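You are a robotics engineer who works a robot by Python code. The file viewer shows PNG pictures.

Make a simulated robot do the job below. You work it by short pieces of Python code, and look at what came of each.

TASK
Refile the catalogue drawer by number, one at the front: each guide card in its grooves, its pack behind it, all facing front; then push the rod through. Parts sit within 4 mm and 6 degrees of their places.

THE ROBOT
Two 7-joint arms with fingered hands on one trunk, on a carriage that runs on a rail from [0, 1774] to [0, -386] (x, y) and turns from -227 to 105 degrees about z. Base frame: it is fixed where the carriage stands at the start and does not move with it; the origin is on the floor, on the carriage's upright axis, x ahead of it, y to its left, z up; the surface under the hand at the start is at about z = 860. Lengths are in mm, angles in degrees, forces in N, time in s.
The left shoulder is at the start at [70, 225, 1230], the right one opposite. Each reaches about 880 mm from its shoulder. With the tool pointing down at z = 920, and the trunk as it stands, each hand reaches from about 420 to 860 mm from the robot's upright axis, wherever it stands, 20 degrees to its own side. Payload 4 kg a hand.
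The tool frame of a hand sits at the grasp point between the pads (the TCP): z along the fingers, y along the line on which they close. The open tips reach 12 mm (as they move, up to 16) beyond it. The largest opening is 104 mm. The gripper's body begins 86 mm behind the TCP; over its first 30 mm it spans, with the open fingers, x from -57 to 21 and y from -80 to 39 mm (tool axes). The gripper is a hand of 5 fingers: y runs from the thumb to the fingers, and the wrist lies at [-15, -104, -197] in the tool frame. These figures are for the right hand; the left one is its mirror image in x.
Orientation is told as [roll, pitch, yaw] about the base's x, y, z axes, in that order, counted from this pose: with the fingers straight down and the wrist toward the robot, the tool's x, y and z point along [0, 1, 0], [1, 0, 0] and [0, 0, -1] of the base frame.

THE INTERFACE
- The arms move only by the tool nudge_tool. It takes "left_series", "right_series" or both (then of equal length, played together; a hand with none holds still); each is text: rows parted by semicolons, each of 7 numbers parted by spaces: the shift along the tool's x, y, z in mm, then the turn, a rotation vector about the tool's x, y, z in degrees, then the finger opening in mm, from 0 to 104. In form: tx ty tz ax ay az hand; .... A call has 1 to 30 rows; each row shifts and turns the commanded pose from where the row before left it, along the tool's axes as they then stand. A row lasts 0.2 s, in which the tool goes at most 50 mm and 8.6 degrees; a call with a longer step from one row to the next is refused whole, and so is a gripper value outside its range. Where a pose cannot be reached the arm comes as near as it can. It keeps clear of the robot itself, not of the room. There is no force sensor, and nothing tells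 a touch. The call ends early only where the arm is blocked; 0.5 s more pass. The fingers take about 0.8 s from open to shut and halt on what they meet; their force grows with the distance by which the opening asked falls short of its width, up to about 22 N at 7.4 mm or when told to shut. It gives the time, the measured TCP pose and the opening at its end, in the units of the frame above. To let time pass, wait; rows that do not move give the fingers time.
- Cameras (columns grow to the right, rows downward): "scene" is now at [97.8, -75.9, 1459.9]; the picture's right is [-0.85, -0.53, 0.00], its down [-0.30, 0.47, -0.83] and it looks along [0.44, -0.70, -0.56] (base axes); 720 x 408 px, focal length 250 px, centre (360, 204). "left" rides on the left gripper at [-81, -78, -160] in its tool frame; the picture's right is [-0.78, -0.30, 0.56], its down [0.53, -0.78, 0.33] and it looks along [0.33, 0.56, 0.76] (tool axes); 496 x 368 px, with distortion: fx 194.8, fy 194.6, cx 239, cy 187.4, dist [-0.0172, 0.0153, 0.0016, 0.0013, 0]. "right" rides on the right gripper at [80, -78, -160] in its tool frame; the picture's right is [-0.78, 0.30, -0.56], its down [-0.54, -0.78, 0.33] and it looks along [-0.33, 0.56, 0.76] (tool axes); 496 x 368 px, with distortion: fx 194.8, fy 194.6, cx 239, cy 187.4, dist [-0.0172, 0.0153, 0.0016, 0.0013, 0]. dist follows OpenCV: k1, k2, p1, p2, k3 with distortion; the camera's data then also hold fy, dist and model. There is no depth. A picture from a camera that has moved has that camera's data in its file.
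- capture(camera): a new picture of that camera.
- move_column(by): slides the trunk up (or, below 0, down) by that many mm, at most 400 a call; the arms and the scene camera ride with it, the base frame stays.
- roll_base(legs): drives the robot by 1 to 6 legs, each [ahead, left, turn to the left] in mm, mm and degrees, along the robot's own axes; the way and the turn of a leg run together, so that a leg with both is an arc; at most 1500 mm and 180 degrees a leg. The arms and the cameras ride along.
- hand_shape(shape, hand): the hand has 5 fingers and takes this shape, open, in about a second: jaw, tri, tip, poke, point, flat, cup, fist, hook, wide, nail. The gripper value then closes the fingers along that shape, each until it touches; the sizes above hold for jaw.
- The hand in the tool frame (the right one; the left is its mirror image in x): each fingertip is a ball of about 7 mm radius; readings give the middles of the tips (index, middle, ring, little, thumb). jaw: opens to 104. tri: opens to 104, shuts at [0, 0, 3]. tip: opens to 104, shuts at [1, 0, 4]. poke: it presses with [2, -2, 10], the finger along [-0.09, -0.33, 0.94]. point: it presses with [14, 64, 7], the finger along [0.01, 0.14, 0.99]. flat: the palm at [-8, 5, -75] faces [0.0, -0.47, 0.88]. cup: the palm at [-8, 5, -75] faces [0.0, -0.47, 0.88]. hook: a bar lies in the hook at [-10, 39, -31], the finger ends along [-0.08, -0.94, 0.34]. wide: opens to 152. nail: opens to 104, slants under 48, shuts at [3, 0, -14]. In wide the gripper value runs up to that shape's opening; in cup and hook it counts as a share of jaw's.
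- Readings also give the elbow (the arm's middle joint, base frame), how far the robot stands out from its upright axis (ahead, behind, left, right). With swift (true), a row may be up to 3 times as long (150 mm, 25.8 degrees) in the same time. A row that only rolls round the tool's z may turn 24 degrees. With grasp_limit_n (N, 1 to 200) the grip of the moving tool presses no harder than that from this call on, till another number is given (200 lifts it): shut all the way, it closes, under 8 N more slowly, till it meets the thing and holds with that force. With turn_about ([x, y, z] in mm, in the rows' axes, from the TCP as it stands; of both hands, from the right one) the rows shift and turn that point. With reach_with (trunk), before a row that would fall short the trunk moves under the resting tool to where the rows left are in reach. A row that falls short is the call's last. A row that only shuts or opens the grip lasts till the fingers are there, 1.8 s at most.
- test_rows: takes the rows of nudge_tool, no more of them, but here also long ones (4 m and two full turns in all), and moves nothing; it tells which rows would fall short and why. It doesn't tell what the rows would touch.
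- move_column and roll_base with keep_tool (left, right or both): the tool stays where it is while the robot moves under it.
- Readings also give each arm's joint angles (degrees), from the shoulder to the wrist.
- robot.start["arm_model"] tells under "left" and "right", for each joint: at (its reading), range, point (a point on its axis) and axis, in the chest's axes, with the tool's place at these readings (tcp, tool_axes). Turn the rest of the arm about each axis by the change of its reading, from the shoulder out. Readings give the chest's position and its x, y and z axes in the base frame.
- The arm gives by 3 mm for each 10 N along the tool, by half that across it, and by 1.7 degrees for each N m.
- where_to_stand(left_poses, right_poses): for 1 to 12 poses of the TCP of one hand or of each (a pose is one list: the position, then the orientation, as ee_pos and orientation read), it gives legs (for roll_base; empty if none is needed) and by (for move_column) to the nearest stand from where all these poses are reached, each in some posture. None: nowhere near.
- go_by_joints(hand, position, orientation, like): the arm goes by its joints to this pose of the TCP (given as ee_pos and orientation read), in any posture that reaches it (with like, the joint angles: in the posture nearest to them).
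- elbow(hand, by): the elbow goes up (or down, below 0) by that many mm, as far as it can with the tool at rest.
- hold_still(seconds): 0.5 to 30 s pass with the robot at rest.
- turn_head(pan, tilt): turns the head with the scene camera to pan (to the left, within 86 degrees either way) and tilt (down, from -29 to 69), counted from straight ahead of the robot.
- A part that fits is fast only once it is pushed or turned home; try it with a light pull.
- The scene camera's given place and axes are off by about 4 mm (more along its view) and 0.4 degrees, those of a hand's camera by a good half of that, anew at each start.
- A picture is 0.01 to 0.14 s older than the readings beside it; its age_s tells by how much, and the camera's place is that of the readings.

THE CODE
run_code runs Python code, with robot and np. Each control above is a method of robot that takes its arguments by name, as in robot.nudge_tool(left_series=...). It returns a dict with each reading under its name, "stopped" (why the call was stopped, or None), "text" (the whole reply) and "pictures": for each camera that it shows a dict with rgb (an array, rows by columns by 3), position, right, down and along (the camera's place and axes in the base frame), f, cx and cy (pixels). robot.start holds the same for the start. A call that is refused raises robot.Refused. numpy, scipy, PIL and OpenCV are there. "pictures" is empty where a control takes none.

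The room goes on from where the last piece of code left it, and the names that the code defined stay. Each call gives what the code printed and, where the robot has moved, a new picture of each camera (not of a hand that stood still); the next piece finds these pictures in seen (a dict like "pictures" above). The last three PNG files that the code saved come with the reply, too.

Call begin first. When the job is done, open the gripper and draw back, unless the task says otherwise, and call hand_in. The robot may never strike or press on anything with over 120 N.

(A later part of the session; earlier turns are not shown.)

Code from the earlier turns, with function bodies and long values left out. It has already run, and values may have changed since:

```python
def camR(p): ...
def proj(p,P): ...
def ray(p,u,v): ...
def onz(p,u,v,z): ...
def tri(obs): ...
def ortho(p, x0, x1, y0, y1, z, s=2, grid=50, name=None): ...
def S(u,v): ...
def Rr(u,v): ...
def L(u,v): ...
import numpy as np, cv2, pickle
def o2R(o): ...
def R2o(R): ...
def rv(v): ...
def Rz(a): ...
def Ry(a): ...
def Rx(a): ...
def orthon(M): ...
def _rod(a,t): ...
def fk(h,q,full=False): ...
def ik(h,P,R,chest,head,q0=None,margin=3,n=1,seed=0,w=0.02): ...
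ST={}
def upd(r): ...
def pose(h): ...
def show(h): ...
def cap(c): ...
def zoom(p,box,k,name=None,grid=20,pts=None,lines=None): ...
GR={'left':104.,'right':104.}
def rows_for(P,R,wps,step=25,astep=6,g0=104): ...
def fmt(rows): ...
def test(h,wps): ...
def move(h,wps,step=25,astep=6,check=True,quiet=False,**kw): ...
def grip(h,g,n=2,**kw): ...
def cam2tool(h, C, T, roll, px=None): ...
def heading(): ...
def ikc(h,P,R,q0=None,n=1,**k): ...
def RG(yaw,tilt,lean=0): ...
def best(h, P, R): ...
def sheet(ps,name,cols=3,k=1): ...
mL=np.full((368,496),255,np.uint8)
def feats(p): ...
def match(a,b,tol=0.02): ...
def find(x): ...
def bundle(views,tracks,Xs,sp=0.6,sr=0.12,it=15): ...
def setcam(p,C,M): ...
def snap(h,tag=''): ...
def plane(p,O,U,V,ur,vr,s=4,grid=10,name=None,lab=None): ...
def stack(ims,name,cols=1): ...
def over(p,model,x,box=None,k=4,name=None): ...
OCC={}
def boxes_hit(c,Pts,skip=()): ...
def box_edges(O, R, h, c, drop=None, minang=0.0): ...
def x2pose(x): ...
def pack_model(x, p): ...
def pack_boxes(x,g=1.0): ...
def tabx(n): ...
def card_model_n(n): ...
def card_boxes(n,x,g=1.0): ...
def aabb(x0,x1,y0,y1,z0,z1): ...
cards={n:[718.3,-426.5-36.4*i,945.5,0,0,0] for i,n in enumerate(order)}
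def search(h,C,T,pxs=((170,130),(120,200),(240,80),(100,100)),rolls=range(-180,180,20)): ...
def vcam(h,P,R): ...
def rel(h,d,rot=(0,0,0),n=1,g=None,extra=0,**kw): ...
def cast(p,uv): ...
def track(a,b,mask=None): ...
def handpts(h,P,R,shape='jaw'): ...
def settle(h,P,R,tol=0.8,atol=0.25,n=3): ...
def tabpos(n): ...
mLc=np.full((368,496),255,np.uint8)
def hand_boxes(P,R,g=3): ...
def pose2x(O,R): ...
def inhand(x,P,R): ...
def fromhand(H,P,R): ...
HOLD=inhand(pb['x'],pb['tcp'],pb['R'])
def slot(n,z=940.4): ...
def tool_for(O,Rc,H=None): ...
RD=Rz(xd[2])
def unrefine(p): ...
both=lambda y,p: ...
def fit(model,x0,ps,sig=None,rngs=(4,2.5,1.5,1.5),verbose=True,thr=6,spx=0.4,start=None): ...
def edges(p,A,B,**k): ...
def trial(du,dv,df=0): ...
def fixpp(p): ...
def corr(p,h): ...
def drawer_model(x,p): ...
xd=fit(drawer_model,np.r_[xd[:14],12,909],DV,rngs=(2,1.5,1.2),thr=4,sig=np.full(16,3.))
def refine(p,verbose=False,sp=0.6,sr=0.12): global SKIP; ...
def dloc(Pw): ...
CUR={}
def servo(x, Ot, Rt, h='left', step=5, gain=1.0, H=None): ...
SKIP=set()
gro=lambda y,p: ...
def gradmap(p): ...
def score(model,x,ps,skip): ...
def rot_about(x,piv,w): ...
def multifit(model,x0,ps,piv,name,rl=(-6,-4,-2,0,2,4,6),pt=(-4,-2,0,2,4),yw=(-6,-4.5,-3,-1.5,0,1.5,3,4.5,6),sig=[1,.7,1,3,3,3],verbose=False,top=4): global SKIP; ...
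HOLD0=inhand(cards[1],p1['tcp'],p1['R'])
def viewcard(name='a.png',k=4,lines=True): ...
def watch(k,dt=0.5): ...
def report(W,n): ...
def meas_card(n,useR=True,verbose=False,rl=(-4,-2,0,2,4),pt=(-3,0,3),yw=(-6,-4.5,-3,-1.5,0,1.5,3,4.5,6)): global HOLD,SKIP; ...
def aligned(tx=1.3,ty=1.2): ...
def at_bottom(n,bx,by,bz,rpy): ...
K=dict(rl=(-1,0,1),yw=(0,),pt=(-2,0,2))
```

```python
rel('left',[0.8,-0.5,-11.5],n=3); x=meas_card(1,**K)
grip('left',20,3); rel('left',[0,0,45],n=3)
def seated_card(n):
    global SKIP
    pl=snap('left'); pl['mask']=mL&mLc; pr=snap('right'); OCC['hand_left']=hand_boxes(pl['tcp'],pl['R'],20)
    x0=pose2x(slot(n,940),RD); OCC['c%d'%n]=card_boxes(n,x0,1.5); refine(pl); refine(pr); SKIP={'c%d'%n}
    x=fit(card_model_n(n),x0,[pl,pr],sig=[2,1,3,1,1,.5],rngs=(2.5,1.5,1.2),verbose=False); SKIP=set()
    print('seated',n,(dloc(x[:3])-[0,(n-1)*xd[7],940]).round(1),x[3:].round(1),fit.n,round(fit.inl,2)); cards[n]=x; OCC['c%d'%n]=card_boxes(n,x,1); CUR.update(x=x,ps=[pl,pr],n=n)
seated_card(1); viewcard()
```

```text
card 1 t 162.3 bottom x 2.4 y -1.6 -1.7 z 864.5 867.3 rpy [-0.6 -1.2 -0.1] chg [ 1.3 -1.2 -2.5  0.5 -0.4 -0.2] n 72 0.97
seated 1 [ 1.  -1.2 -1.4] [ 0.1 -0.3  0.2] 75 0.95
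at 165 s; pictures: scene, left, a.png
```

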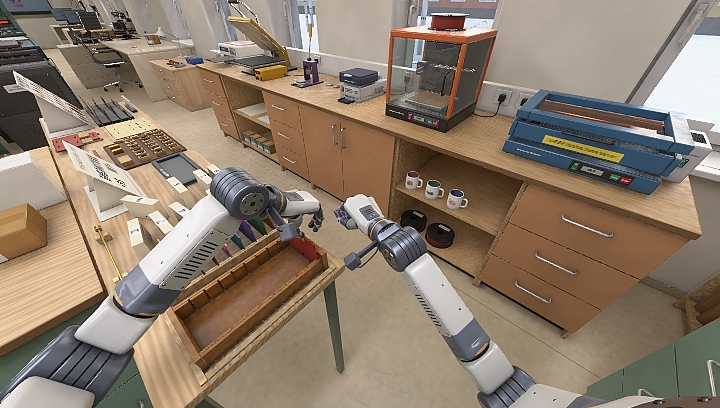

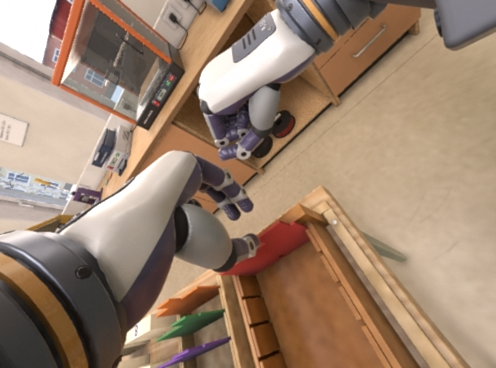

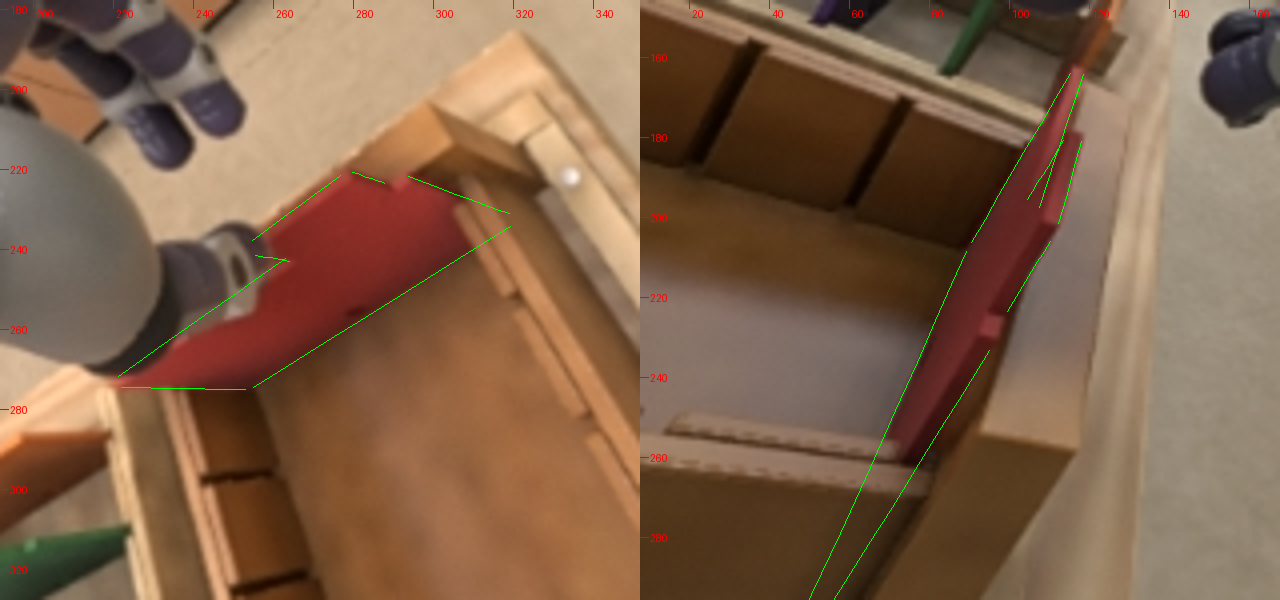

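```python
def rcam_pose(n):
    y=slot(n)[1]; return cam2tool('right',np.array([325,y-5-0.2*(y+716),1075.]),[526,y,930],-40,(90,200))
for n in range(2,10):
    P,R=rcam_pose(n); e,q=ikc('right',P,R)[0]; hp=handpts('right',P,R,'fist')
    print(n,slot(n)[1].round(),round(e,1),P.round(),R2o(R).round(),q.round(),hp[:8].min(0).round(),hp[:8].max(0).round())
for n in range(2,10):
    print(n,[(t,[round(v) for v in(lambda r:(r[0],r[1][3],r[1][5]))(ikc('left',[720.4,cards[n][1],z],RG(-90,t))[0])]) for t,z in((8,940),(8,1060),(15,940),(22,940))])
```

```text
2 -682.0 0.0 [ 489. -788. 1028.] [-16. -41.  10.] [ 26.  23. -28. 111.  24. -42.  -1.] [ 392. -850.  996.] [ 512. -742. 1129.]
3 -648.0 0.0 [ 492. -755. 1028.] [-16. -41.  12.] [ 26.  20. -30. 113.  22. -43.  -1.] [ 395. -818.  996.] [ 515. -710. 1129.]
4 -614.0 0.0 [ 495. -723. 1028.] [-16. -41.  14.] [ 25.  17. -32. 114.  19. -45.  -1.] [ 397. -787.  996.] [ 520. -678. 1129.]
5 -580.0 0.0 [ 498. -690. 1028.] [-16. -42.  16.] [ 25.  14. -34. 115.  17. -46.  -1.] [ 399. -756.  997.] [ 524. -646. 1129.]
6 -546.0 0.0 [ 501. -657. 1029.] [-16. -42.  17.] [ 24.  12. -36. 116.  15. -47.  -1.] [ 401. -724.  997.] [ 528. -614. 1130.]
7 -512.0 0.0 [ 503. -624. 1029.] [-16. -42.  19.] [ 23.   9. -39. 116.  12. -48.  -1.] [ 402. -692.  997.] [ 532. -583. 1130.]
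8 -478.0 0.0 [ 505. -591. 1030.] [-16. -42.  21.] [ 23.   5. -41. 116.  10. -48.  -1.] [ 404. -661.  998.] [ 535. -551. 1131.]
9 -445.0 0.0 [ 507. -558. 1031.] [-16. -42.  23.] [ 22.   2. -43. 115.   7. -48.  -1.] [ 405. -629.  998.] [ 538. -519. 1131.]
2 [(8, [0, 22, -61]), (8, [0, 29, -72]), (15, [0, 38, -59]), (22, [0, 48, -55])]
3 [(8, [0, 75, -74]), (8, [0, 78, -86]), (15, [0, 82, -67]), (22, [0, 88, -60])]
4 [(8, [0, 40, -65]), (8, [0, 43, -76]), (15, [0, 50, -61]), (22, [0, 58, -57])]
5 [(8, [0, 58, -69]), (8, [0, 60, -81]), (15, [0, 65, -65]), (22, [0, 72, -60])]
6 [(8, [0, 72, -73]), (8, [0, 75, -85]), (15, [0, 79, -67]), (22, [0, 85, -61])]
7 [(8, [0, 50, -68]), (8, [0, 53, -79]), (15, [0, 58, -63]), (22, [0, 65, -59])]
8 [(8, [0, 64, -71]), (8, [0, 66, -82]), (15, [0, 71, -66]), (22, [0, 77, -61])]
9 [(8, [0, 68, -72]), (8, [0, 71, -84]), (15, [0, 75, -66]), (22, [0, 81, -61])]
at 165 s; pictures: none, as the robot has not moved
```

```python
def rcam_pose(n):
    y=slot(n)[1]; return cam2tool('right',np.array([315,y-18-0.2*(y+716),1075.]),[526,y,930],-40,(90,200))
def pick_card(n,dx=None,dz=None,tilt=10,g=0.5,lim=9,op=20):
    global HOLD,HOLD0
    Rg=RG(-90,tilt); mid=(n%3==2)
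    O,R=x2pose(cards[n]); dx=0 if dx is None else dx; dz=(9 if mid else -8) if dz is None else dz
    G=O+R@[dx,0,dz]-Rg@[0,0,3.5]; GR['left']=op
    P,_=pose('left'); move('left',[([P[0],P[1],max(P[2],1010)],None),(np.r_[G[:2],1010],Rg),(np.r_[G[:2],980],Rg)],quiet=True); settle('left',np.r_[G[:2],980],Rg)
    rel('left',G-pose('left')[0],n=4); settle('left',G,Rg,tol=1.2,atol=1,n=1); print('at',pose('left')[0]-G)
    a=snap('left'); grip('left',g,4,grasp_limit_n=lim); b=snap('left'); print(ST['left_opening'],ST['left_fingertips'])
    HOLD=HOLD0=inhand(cards[n],b['tcp'],b['R']); del OCC['c%d'%n]
    rel('left',[0,0,40],n=6); c=snap('left'); rel('left',[0,0,70],n=4)
    return a,b,c
move('right',[rcam_pose(2)])
abc=pick_card(2)
W3=watch(6,0.8); report(W3,2)
stack([zoom(p,(170,170,330,290),2.5) for p in list(abc)+[w[1] for w in W3]],'a.png',3)
```

```text
right pos [484.4, -793.4, 1033.2] ori [-16.2, -42.9, 13.2] open 0.0 q [28.5, 28.0, -30.4, 110.3, 30.4, -36.7, -1.3] elb [-15.4, -825.6, 969.3] chest [-0.0, -383.6, 1230.1] t 166.4 stop None
at [-1.69 -1.44  0.55]
0.0 [[-9.0, 5.4, 4.1], [9.1, 5.8, 2.6], [25.1, -7.0, -61.2], [35.4, -7.5, -67.7], [0.8, -8.1, 3.3]]
178.5 [-0.6 -0.2  0.6  1.   1.  -0.3] 64 1.0 0.0 [-8.1, 4.8, 3.7] [8.8, 5.2, 2.8] [0.8, -8.1, 3.3]
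179.3 [-0.6 -0.3  0.7  1.   1.  -0.3] 64 1.0 0.0 [-8.1, 4.8, 3.7] [8.8, 5.2, 2.8] [0.8, -8.1, 3.3]
180.1 [-0.6 -0.3  0.6  1.   1.  -0.3] 64 1.0 0.0 [-8.1, 4.8, 3.7] [8.8, 5.2, 2.8] [0.8, -8.1, 3.3]
180.9 [-0.6 -0.3  0.6  1.   1.1 -0.3] 64 1.0 0.0 [-8.1, 4.8, 3.7] [8.8, 5.2, 2.8] [0.8, -8.1, 3.3]
181.7 [-0.6 -0.3  0.6  1.   1.  -0.3] 63 1.0 0.0 [-8.1, 4.8, 3.7] [8.8, 5.2, 2.8] [0.8, -8.1, 3.3]
182.5 [-0.6 -0.3  0.6  1.   1.  -0.3] 63 1.0 0.0 [-8.1, 4.8, 3.7] [8.8, 5.2, 2.8] [0.8, -8.1, 3.3]
at 183 s; pictures: scene, right, left, a.png
```

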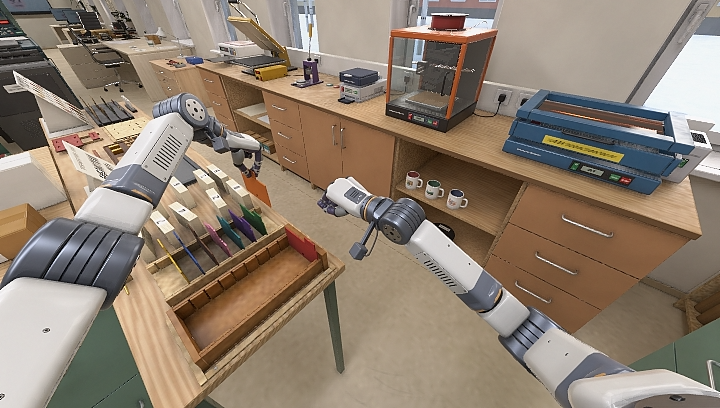

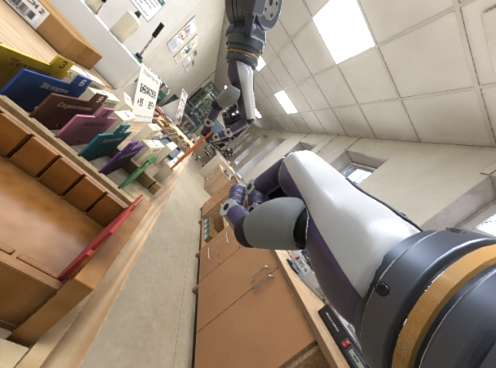

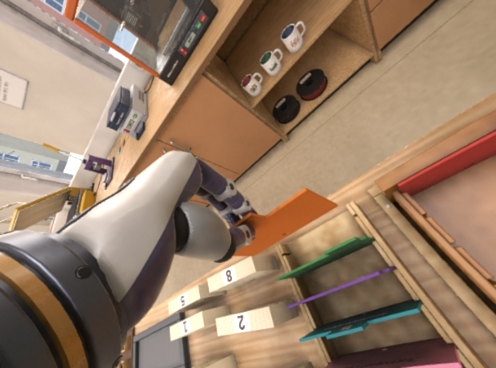

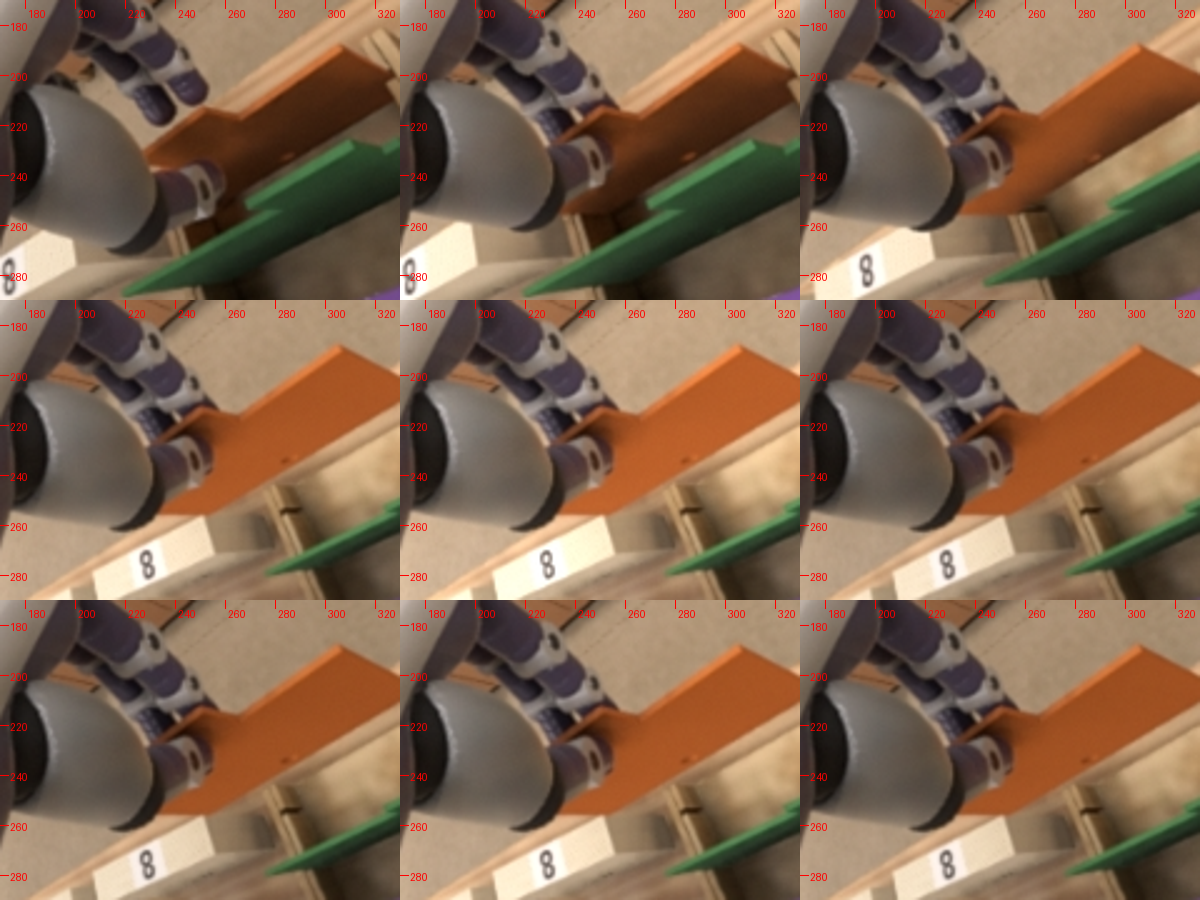

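```python
def bring_card(n):
    global HOLD
    p=snap('left'); p['mask']=mLc; x0=fromhand(HOLD,p['tcp'],p['R'])
    sc,x,r,nn,inl=multifit(card_model_n(n),x0,[p],p['tcp']+p['R']@[0,0,3.5],'c%d'%n,sig=[1,.5,1,3,3,3],top=2,rl=(-4,-2,0,2,4),pt=(-2,0,2))
    print('in hand',r.round(1),nn,round(inl,2))
    if inl>0.85 and nn>25: HOLD=inhand(x,p['tcp'],p['R'])
    y=slot(n)[1]
    move('left',[tool_for([720,y,1052],RD),tool_for(slot(n,1052),RD)],step=20,quiet=True)
    P,R=tool_for(slot(n,75+922),RD); move('left',[(P,R)],step=10,quiet=True)
def dip_card(n,tries=5):
    x=meas_card(n)
    for i in range(tries):
        servo(x,*at_bottom(n,-0.2,-0.3,913,(0,0,0)),gain=0.9); x=meas_card(n,**K2)
        cs=CUR['cs']
        if abs((cs[0][0]+cs[1][0])/2+0.2)<0.8 and max(abs(cs[0][1]+.3),abs(cs[1][1]+.3))<1.1: break
    else: print('not aligned'); return False
    servo(x,*at_bottom(n,-0.2,-0.3,903,(0,0,0)),gain=0.4,step=3); x=meas_card(n,**K2); cs=CUR['cs']
    return max(cs[0][2],cs[1][2])<905.8
def finish_card(n):
    x=CUR['x']
    for z in(885,865):
        servo(x,*at_bottom(n,0,-0.4,z,(0,0,0)),gain=0.5,step=4); x=meas_card(n,**K); cs=CUR['cs']
        if max(cs[0][2],cs[1][2])>z+4: print('held up'); return False
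    grip('left',18,3); rel('left',[0,0,60],n=4); seated_card(n); return True
K2=dict(rl=(-2,0,2),yw=(-3,-1.5,0,1.5,3),pt=(-2,0,2))
bring_card(2); ok=dip_card(2); print(ok); viewcard()
```

```text
in hand [-0.6 -0.3  0.7  1.   1.  -0.3] 64 1.0
card 2 t 187.0 bottom x -0.5 y 1.7 -1.6 z 921.7 919.0 rpy [ 0.4  1.1 -1.4] chg [ 0.5  0.6 -3.6  0.4  1.3 -1.6] n 137 0.97
card 2 t 187.7 bottom x 0.1 y -0.9 -1.1 z 914.3 913.2 rpy [ 0.   0.4 -0.1] chg [-0.5 -0.8  2.5 -0.1  0.1 -0. ] n 141 0.99
card 2 t 188.9 bottom x -0.5 y -0.6 -0.2 z 902.1 902.2 rpy [ 0.7 -0.   0.2] chg [-0.2 -0.8 -0.3  0.5 -0.5  0.4] n 138 0.99
True
at 189 s; pictures: scene, left, a.png
```

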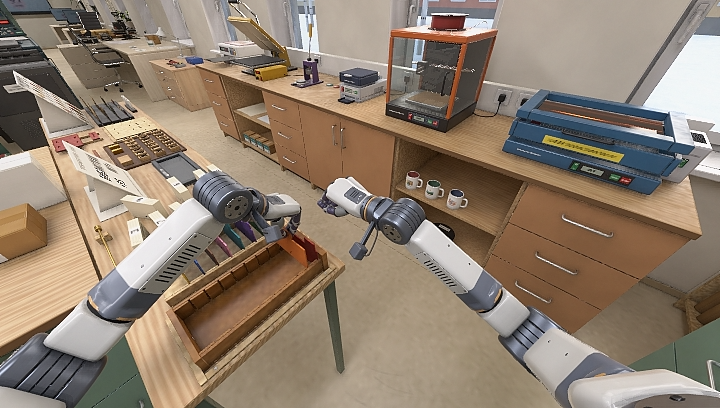

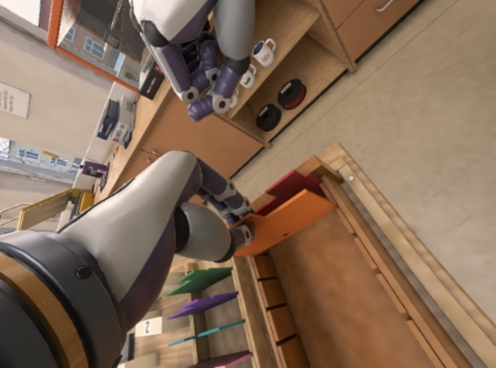

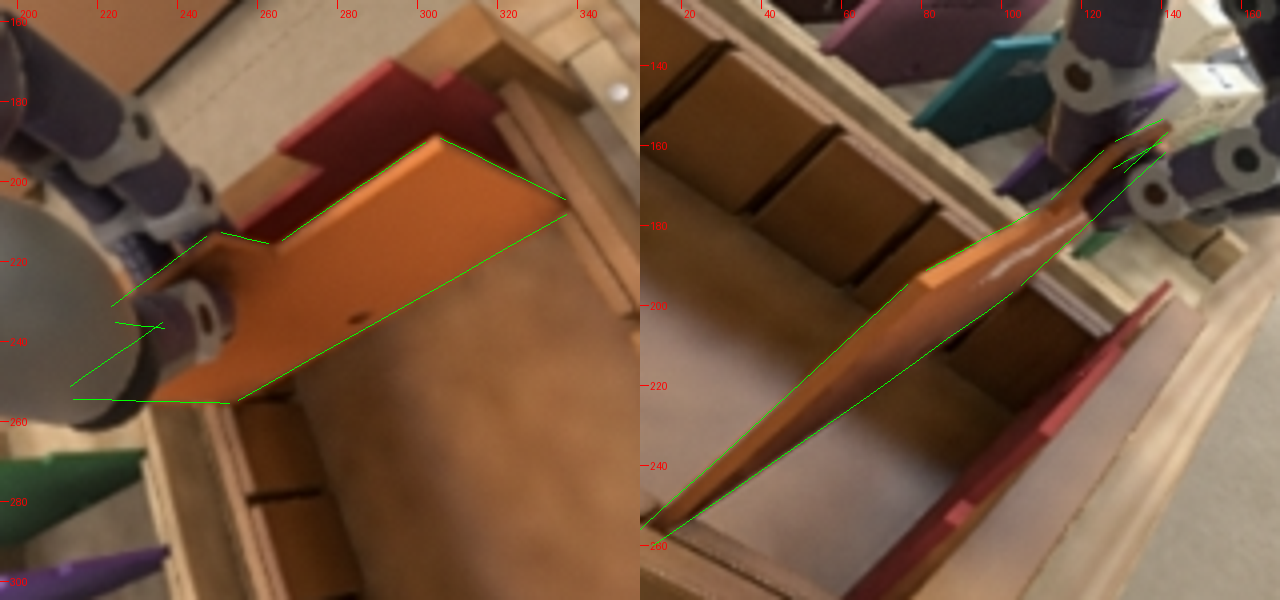

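```python
print(finish_card(2)); viewcard('a.png',k=3)
```

```text
card 2 t 190.5 bottom x 0.2 y -0.2 0.5 z 884.4 884.6 rpy [ 0.2 -0.1  0.3] chg [-1.3  1.4  0.8 -0.   0.3  0. ] n 122 0.99
card 2 t 192.0 bottom x 0.1 y -0.4 -0.1 z 866.1 867.0 rpy [ 0.4 -0.4  0.1] chg [-0.3 -2.3  0.8  0.2 -0.3 -0.2] n 92 0.98
seated 2 [-0.2 -0.3  1.3] [-0.   0.1  0.1] 117 0.95
True
at 195 s; pictures: scene, left, a.png
```

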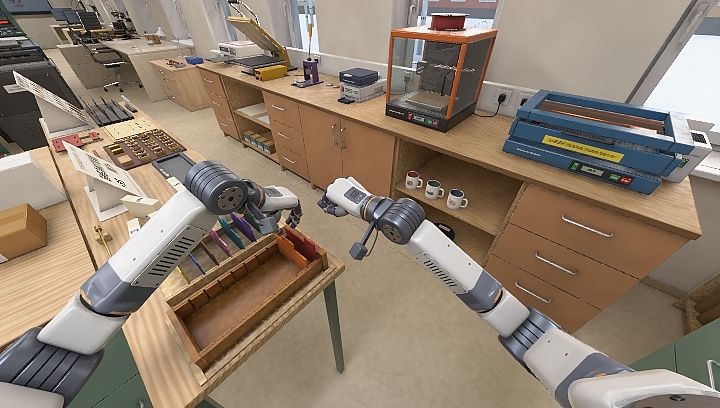

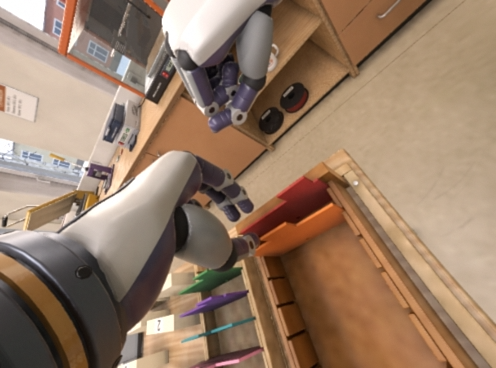

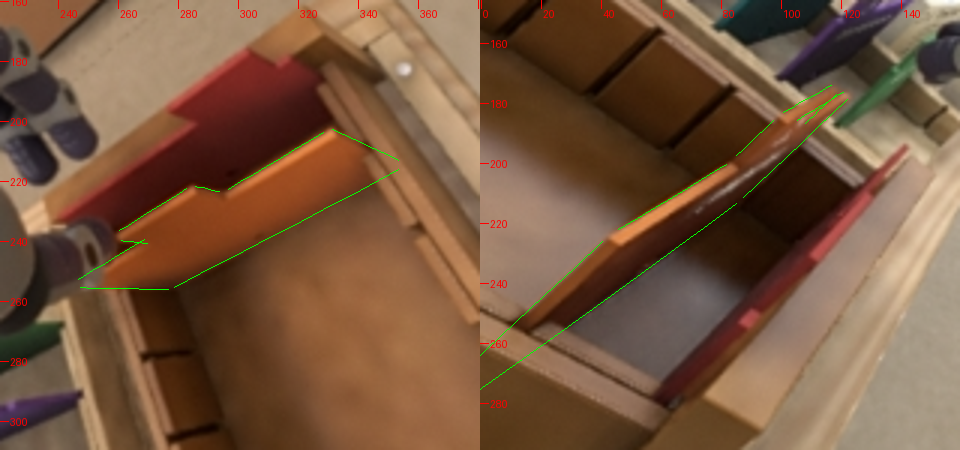

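```python
assert GR['left']>10 and abs(cards[2][2]-940)<3
move('right',[rcam_pose(3)],quiet=True)
abc=pick_card(3,dz=-7,op=16)
stack([zoom(p,(170,150,350,290),2.5) for p in list(abc)],'b.png',3)
bring_card(3); ok=dip_card(3); print(ok); viewcard()
```

```text
at [-0.79  0.17  0.95]
1.8 [[-7.6, 4.8, 3.7], [7.8, 5.7, 3.4], [24.7, -6.8, -63.3], [36.1, -7.4, -69.3], [-0.3, -8.2, 2.3]]
in hand [-0.2  0.9 -0.8  4.4 -0.6  1. ] 64 1.0
card 3 t 211.8 bottom x -1.7 y 0.0 -1.5 z 925.3 923.7 rpy [-0.1  0.7 -0.6] chg [-1.3 -1.1  0.6 -0.2  0.7 -0.2] n 134 0.97
card 3 t 212.9 bottom x -0.3 y 0.2 0.1 z 912.7 913.2 rpy [ 0.1 -0.2 -0. ] chg [ 0.5  3.1 -0.4  0.3 -0.7  0.4] n 131 0.96
card 3 t 214.1 bottom x -0.2 y 0.2 0.4 z 903.6 902.8 rpy [-0.   0.3  0.1] chg [ 1.  -1.4  2.2 -0.4  0.5  0. ] n 127 0.98
True
at 214 s; pictures: scene, right, left, b.png, a.png
```

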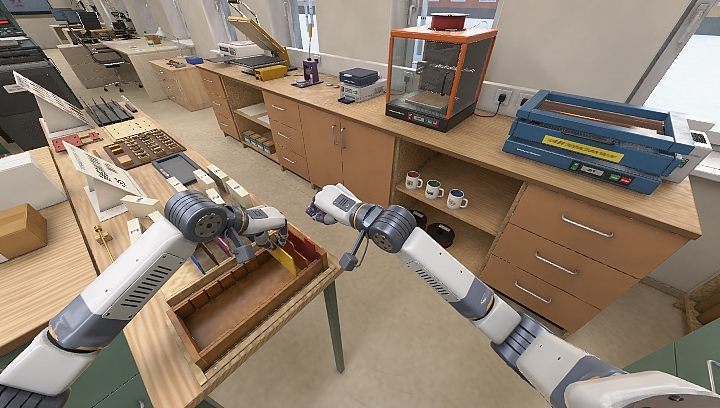

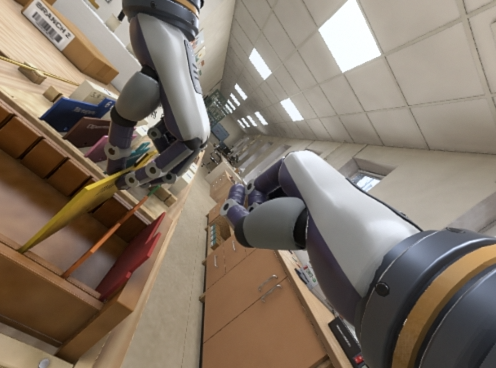

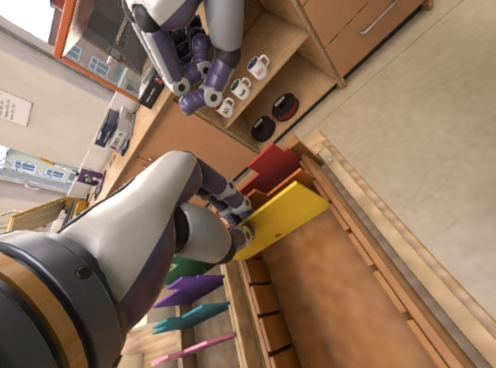

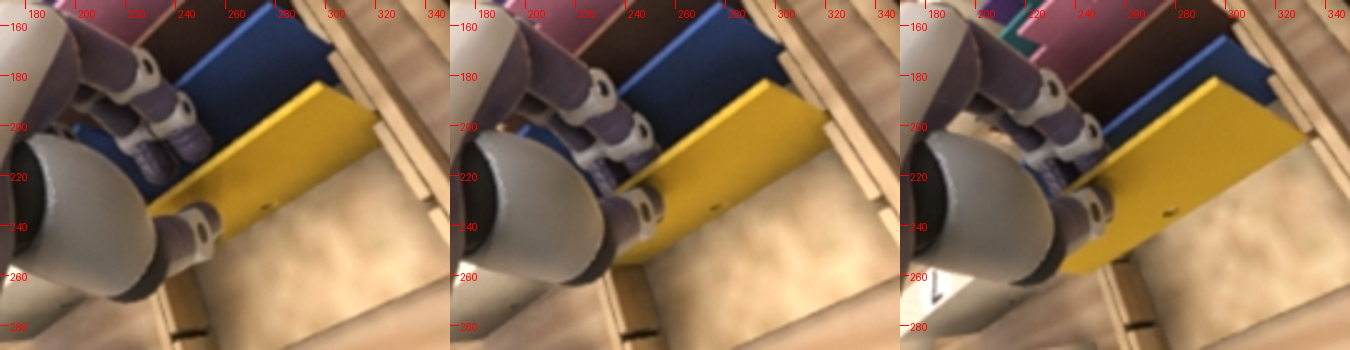

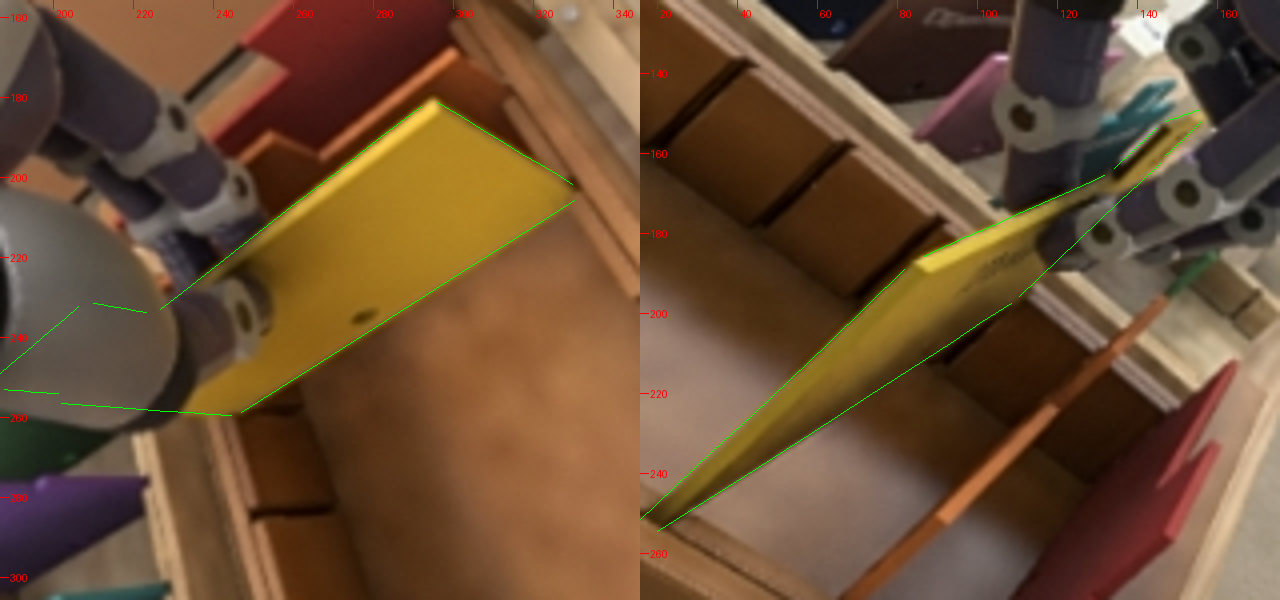

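```python
servo(CUR['x'],*at_bottom(3,0,0,885,(0,0,0)),gain=0.5,step=4); x=meas_card(3,**K); show('left')
pr=CUR['ps'][1]; pl=CUR['ps'][0]
stack([zoom(pr,(80,140,180,230),7),zoom(pl,(190,150,290,240),7)],'a.png',2)
```

```text
card 3 t 215.4 bottom x 0.5 y -0.5 0.1 z 884.4 884.8 rpy [ 0.5 -0.2  0.3] chg [-1.2 -0.7 -2.1  0.5  0.1 -0.1] n 117 0.99
left pos [526.1, -649.6, 956.8] ori [10.1, -4.3, -90.6] open 1.5 q [48.6, 31.0, -48.7, 101.9, 52.4, -68.5, -8.1] elb [467.0, -227.7, 1043.7] chest [0.1, -383.6, 1230.2] t 215.4 stop None
at 215 s; pictures: scene, left, a.png
```

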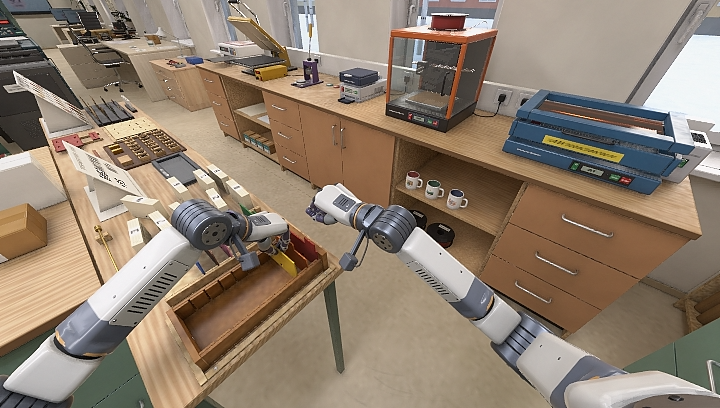

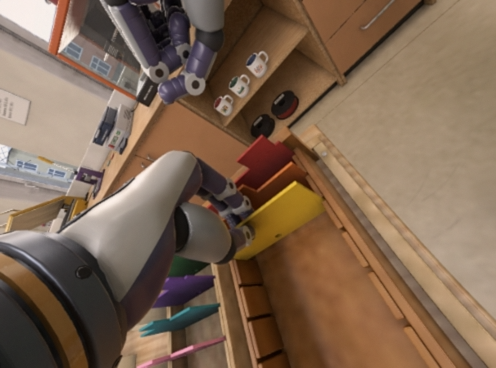

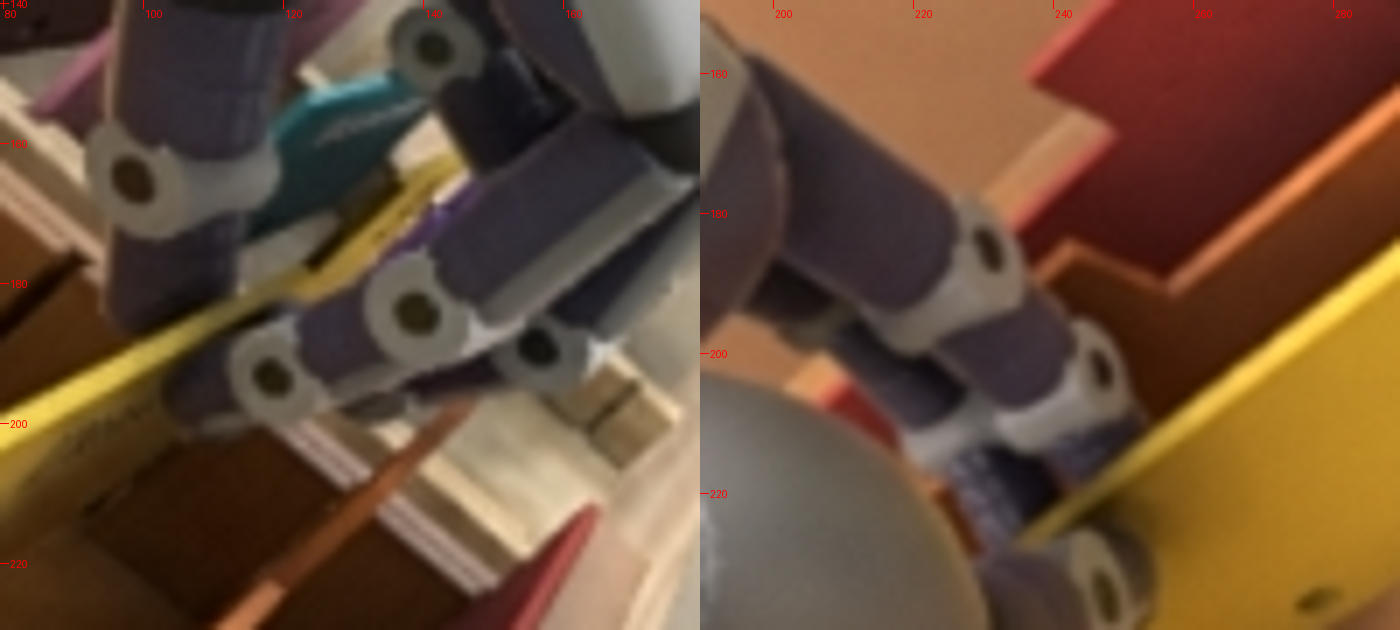

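```python
grip('left',8,4); print(ST['left_opening']); rel('left',[0,0,60],n=4); seated_card(3); viewcard(k=3)
```

```text
8.9
seated 3 [-1.2 -0.5  1.4] [-0.   0.1  0.1] 131 0.97
at 219 s; pictures: scene, left, a.png
```

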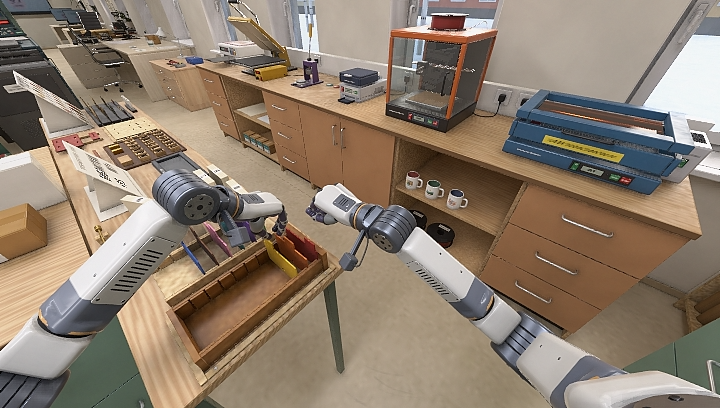

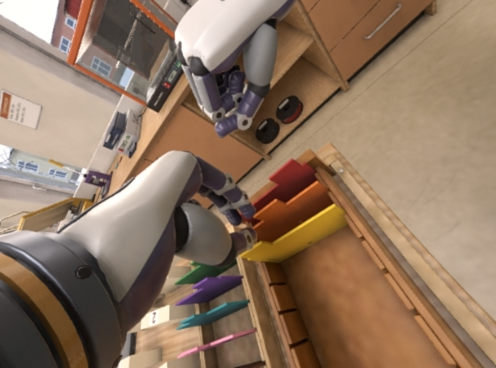

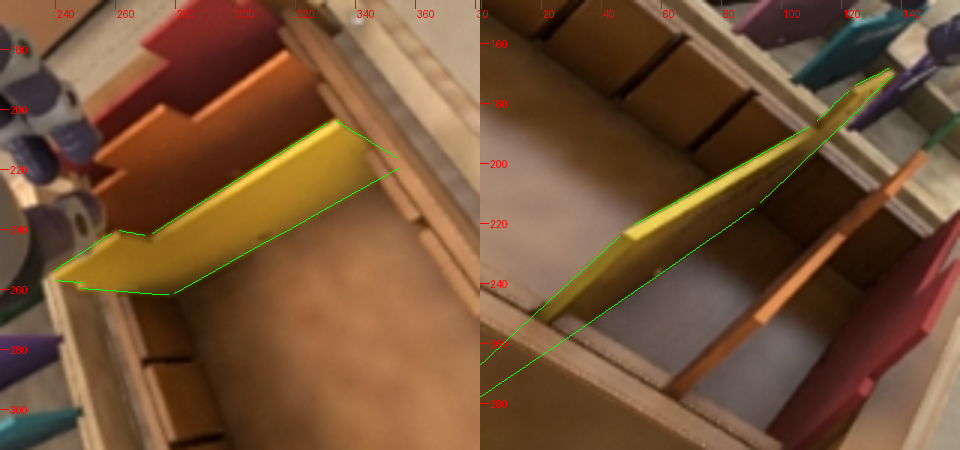

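```python
def do_card(n,early=False,**k):
    abc=pick_card(n,**k); move('right',[rcam_pose(n)],quiet=True)
    bring_card(n); ok=dip_card(n); viewcard('b.png',k=3)
    if not ok: print('DIP FAILED'); return False
    if early:
        servo(CUR['x'],*at_bottom(n,0,0,885,(0,0,0)),gain=0.5,step=4); x=meas_card(n,**K)
        if max(CUR['cs'][0][2],CUR['cs'][1][2])>889: return False
        grip('left',8,4); rel('left',[0,0,60],n=4); seated_card(n)
    elif not finish_card(n): return False
    viewcard(k=3); return True
print(do_card(4,dz=-7,op=16))
```

```text
at [ 0.21 -0.01 -0.65]
0.1 [[-9.4, 5.5, 3.5], [8.9, 6.4, 2.8], [24.8, -6.2, -63.2], [35.6, -6.9, -67.9], [-1.0, -7.0, 2.8]]
in hand [-0.4  0.7 -0.7  2.   4.  -0.7] 58 1.0
card 4 t 234.8 bottom x -3.4 y 1.2 0.6 z 921.2 919.6 rpy [ 2.4  0.7 -0.3] chg [-1.4 -1.6  0.2  2.   0.8 -0.4] n 136 0.99
card 4 t 235.6 bottom x -1.9 y -1.5 -1.1 z 913.3 912.9 rpy [-0.2  0.2  0.2] chg [-0.   0.6 -1.5  0.  -0.1  0.2] n 137 0.98
card 4 t 236.1 bottom x -0.3 y -0.4 0.2 z 913.4 913.4 rpy [-0.3 -0.   0.3] chg [ 0.3  0.6  1.9 -0.1 -0.2  0.1] n 133 0.98
card 4 t 237.3 bottom x 1.4 y -2.7 1.8 z 908.9 908.5 rpy [-0.7  0.2  1.9] chg [ 0.8 -0.9  0.  -0.6  0.7  2. ] n 129 0.97
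DIP FAILED
False
at 237 s; pictures: scene, right, left, b.png
```

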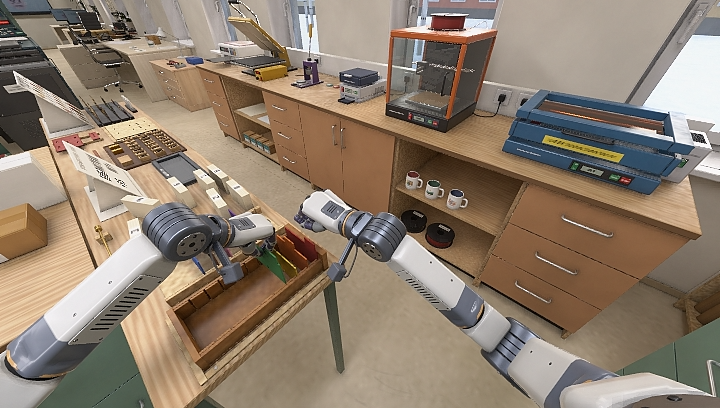

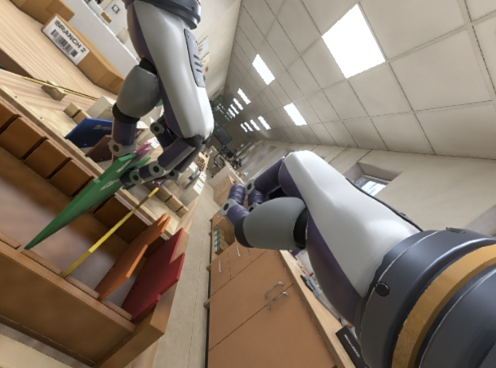

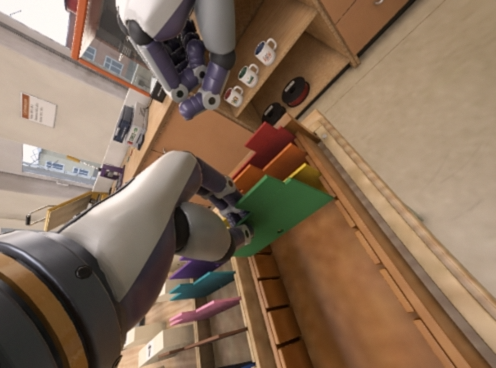

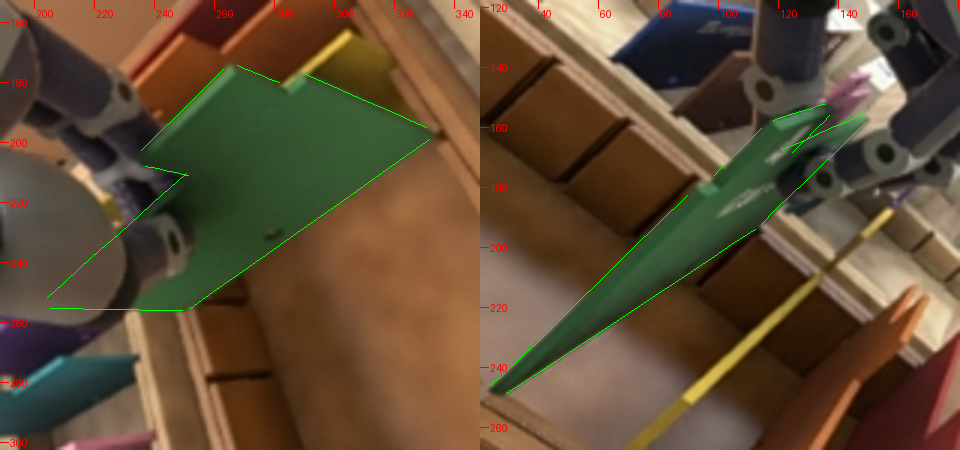

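```python
show('left'); rel('left',[0,0,11],n=2); show('left'); print(ST['left_fingertips'])
ok=dip_card(4); print(ok); viewcard(k=3)
```

```text
left pos [526.1, -612.9, 978.9] ori [14.9, -4.2, -89.4] open 1.6 q [48.4, 37.1, -48.2, 110.9, 49.8, -70.6, -4.3] elb [472.3, -198.7, 1050.2] chest [-0.0, -383.7, 1229.1] t 237.3 stop None
left pos [524.7, -613.7, 984.7] ori [14.7, -3.8, -89.4] open 1.6 q [49.1, 37.0, -48.0, 111.3, 50.5, -71.7, -4.0] elb [475.2, -196.7, 1053.4] chest [-0.1, -384.7, 1229.6] t 238.0 stop None
[[-7.5, 6.2, 3.5], [8.2, 6.2, 2.9], [25.3, -4.2, -64.7], [36.8, -5.8, -71.0], [-0.6, -7.0, 2.4]]
card 4 t 238.0 bottom x 0.5 y -1.9 2.9 z 911.7 914.2 rpy [-0.2 -1.1  2. ] chg [ 0.5  1.1 -1.6  0.2 -1.5  0.1] n 136 0.99
card 4 t 238.8 bottom x 0.6 y -2.2 -1.4 z 914.7 914.6 rpy [-0.5  0.1  0.4] chg [ 0.2  0.5 -0.3 -0.  -0.1  0. ] n 134 0.98
card 4 t 239.4 bottom x 0.0 y 0.2 -0.1 z 912.1 912.4 rpy [ 0.2 -0.1 -0.1] chg [-0.9 -1.3  0.4 -0.1 -0.   0. ] n 139 0.99
card 4 t 240.5 bottom x 0.4 y -0.7 0.4 z 904.8 907.7 rpy [ 0.3 -1.2  0.5] chg [-1.   1.6  0.5  0.2 -1.1  0.8] n 131 1.00
False
at 240 s; pictures: scene, a.png
```

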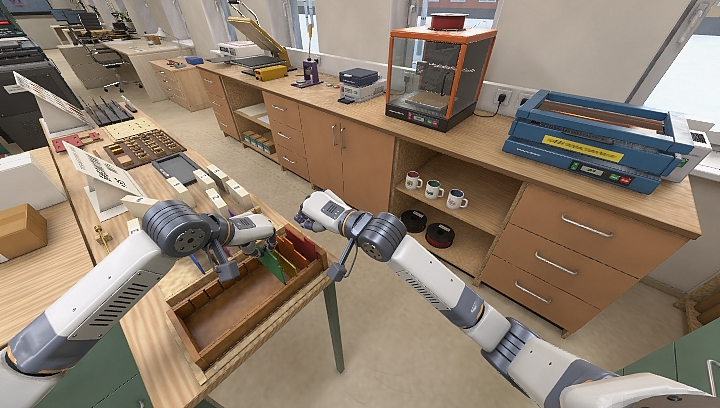

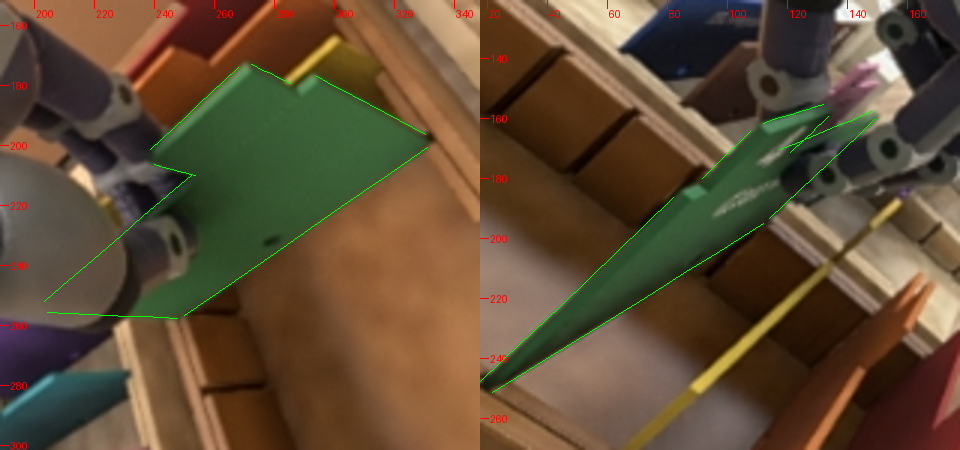

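```python
rel('left',[0,0,3.5],n=1); rel('left',[-2,-0.3,0],n=1); x=meas_card(4,**K2)
rel('left',[0,0,-6],n=2); x=meas_card(4,**K2); show('left')
```

```text
card 4 t 241.7 bottom x -1.1 y -0.9 -0.1 z 906.2 906.8 rpy [ 0.5 -0.3  0.3] chg [-0.4 -1.  -1.4  0.2  1.  -0.3] n 132 0.99
card 4 t 242.5 bottom x -1.6 y -0.9 -0.4 z 901.3 901.2 rpy [-0.2  0.   0.2] chg [ 1.7 -0.8  2.3 -0.8  0.1 -0.2] n 126 0.97
left pos [524.3, -614.3, 972.6] ori [13.7, -3.4, -91.5] open 0.6 q [48.5, 36.9, -48.3, 109.6, 52.6, -70.3, -7.0] elb [469.8, -200.2, 1052.1] chest [0.6, -383.8, 1229.2] t 242.5 stop None
at 243 s; pictures: scene, left
```

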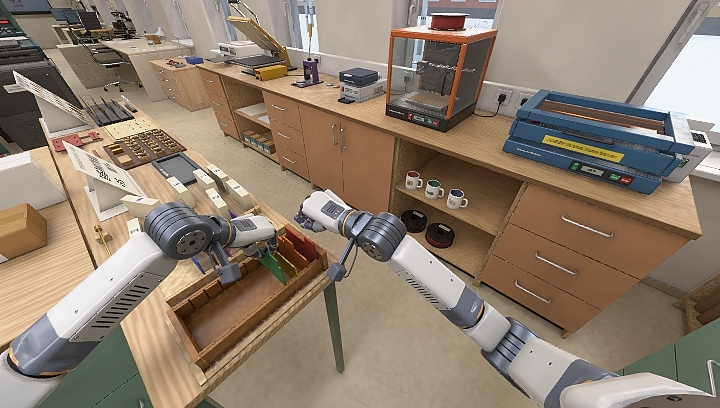

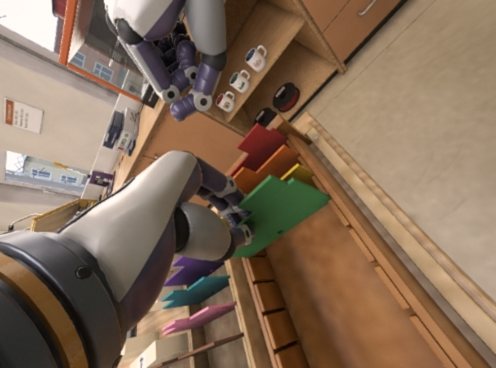

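```python
BX=-0.9
def dip_card(n,tries=6):
    x=meas_card(n)
    for att in range(3):
        for i in range(tries):
            servo(x,*at_bottom(n,BX,-0.3,912.5,(0,0,0)),gain=0.85); x=meas_card(n,**K2); cs=CUR['cs']
            if abs((cs[0][0]+cs[1][0])/2-BX)<0.8 and max(abs(cs[0][1]+.3),abs(cs[1][1]+.3))<1.1: break
        else: print('not aligned'); return False
        servo(x,*at_bottom(n,BX,-0.3,904,(0,0,0)),gain=0.3,step=3); x=meas_card(n,**K2); cs=CUR['cs']
        if max(cs[0][2],cs[1][2])<906.2: return True
        if min(cs[0][2],cs[1][2])<906.5 and max(abs(cs[0][1]+.3),abs(cs[1][1]+.3))<1.3:
            sg=-1 if cs[1][2]>cs[0][2] else 1
            rel('left',[0,0,3]); rel('left',[sg*1.7,0,0]); rel('left',[0,0,-6],n=2); x=meas_card(n,**K2); cs=CUR['cs']
            if max(cs[0][2],cs[1][2])<906.2: return True
        rel('left',[0,0,10],n=2); x=meas_card(n)
    return False
def finish_card(n):
    x=CUR['x']
    for z in(885,865.3):
        servo(x,*at_bottom(n,BX,-0.4,z,(0,0,0)),gain=0.5,step=4); x=meas_card(n,**K); cs=CUR['cs']
        if max(cs[0][2],cs[1][2])>z+4: print('held up'); return False
    grip('left',12,3); rel('left',[0,0,65],n=4); seated_card(n); return True
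if finish_card(4): print(do_card(5,dz=11,op=13))
```

```text
card 4 t 244.0 bottom x -1.2 y -0.9 0.0 z 884.6 884.8 rpy [ 0.1 -0.1  0.4] chg [ 0.6  0.5 -0.8  0.3 -0.2  0.2] n 118 0.97
card 4 t 245.3 bottom x -0.9 y -0.8 0.1 z 865.0 864.7 rpy [0.2 0.2 0.4] chg [-0.2 -0.2 -0.   0.2  0.2 -0. ] n 96 1.00
seated 4 [-0.7 -0.5  0.3] [0.2 0.1 0.4] 126 0.97
at [ 1.31 -0.05 -1.15]
0.1 [[-9.5, 6.2, 4.2], [7.8, 5.7, 3.6], [25.2, -5.6, -63.2], [36.7, -6.9, -68.2], [0.4, -7.9, 3.1]]
in hand [-0.   1.  -2.1  3.6 -1.2  3.3] 67 1.0
card 5 t 264.1 bottom x -0.0 y -1.8 -0.6 z 921.1 920.6 rpy [0.8 0.2 0.5] chg [ 1.1 -1.8 -0.6  0.9  0.4  0.4] n 146 1.00
card 5 t 264.9 bottom x -0.7 y -1.6 -1.5 z 911.9 912.2 rpy [-0.1 -0.1  0. ] chg [ 0.8  1.3 -1.   0.  -0.3  0.2] n 153 0.99
card 5 t 265.3 bottom x -4.9 y -0.1 -2.0 z 915.8 909.6 rpy [-0.7  2.6 -0.8] chg [-2.4  0.6 -0.7 -0.7  2.7 -0.9] n 153 0.98
card 5 t 265.7 bottom x -2.5 y -1.0 -0.6 z 913.4 910.8 rpy [-0.3  1.1  0.2] chg [ 0.  -0.2 -0.3 -0.2  0.6  0.2] n 159 0.99
card 5 t 266.2 bottom x -1.6 y -0.7 -1.2 z 913.9 913.5 rpy [ 0.   0.2 -0.2] chg [ 0.6 -1.5  3.1 -0.   0.3 -0.1] n 154 0.99
card 5 t 267.5 bottom x -0.9 y -0.1 -0.2 z 903.0 903.2 rpy [-0.2 -0.1 -0.1] chg [-1.5  2.2 -0.8 -0.1 -0.2  0.3] n 144 0.99
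card 5 t 268.9 bottom x -0.4 y -0.5 0.2 z 884.7 886.1 rpy [ 0.1 -0.6  0.3] chg [ 2.3 -0.5 -1.   0.3 -0.5 -0. ] n 104 0.96
card 5 t 270.3 bottom x -0.6 y -0.7 0.2 z 865.5 864.5 rpy [0.2 0.4 0.4] chg [ 1.5 -0.7  0.7 -0.6  0.4  0.1] n 113 0.98
seated 5 [ 0.2 -0.3  0.4] [0.  0.2 0.4] 141 0.99
True
at 273 s; pictures: scene, right, left, b.png, a.png
```

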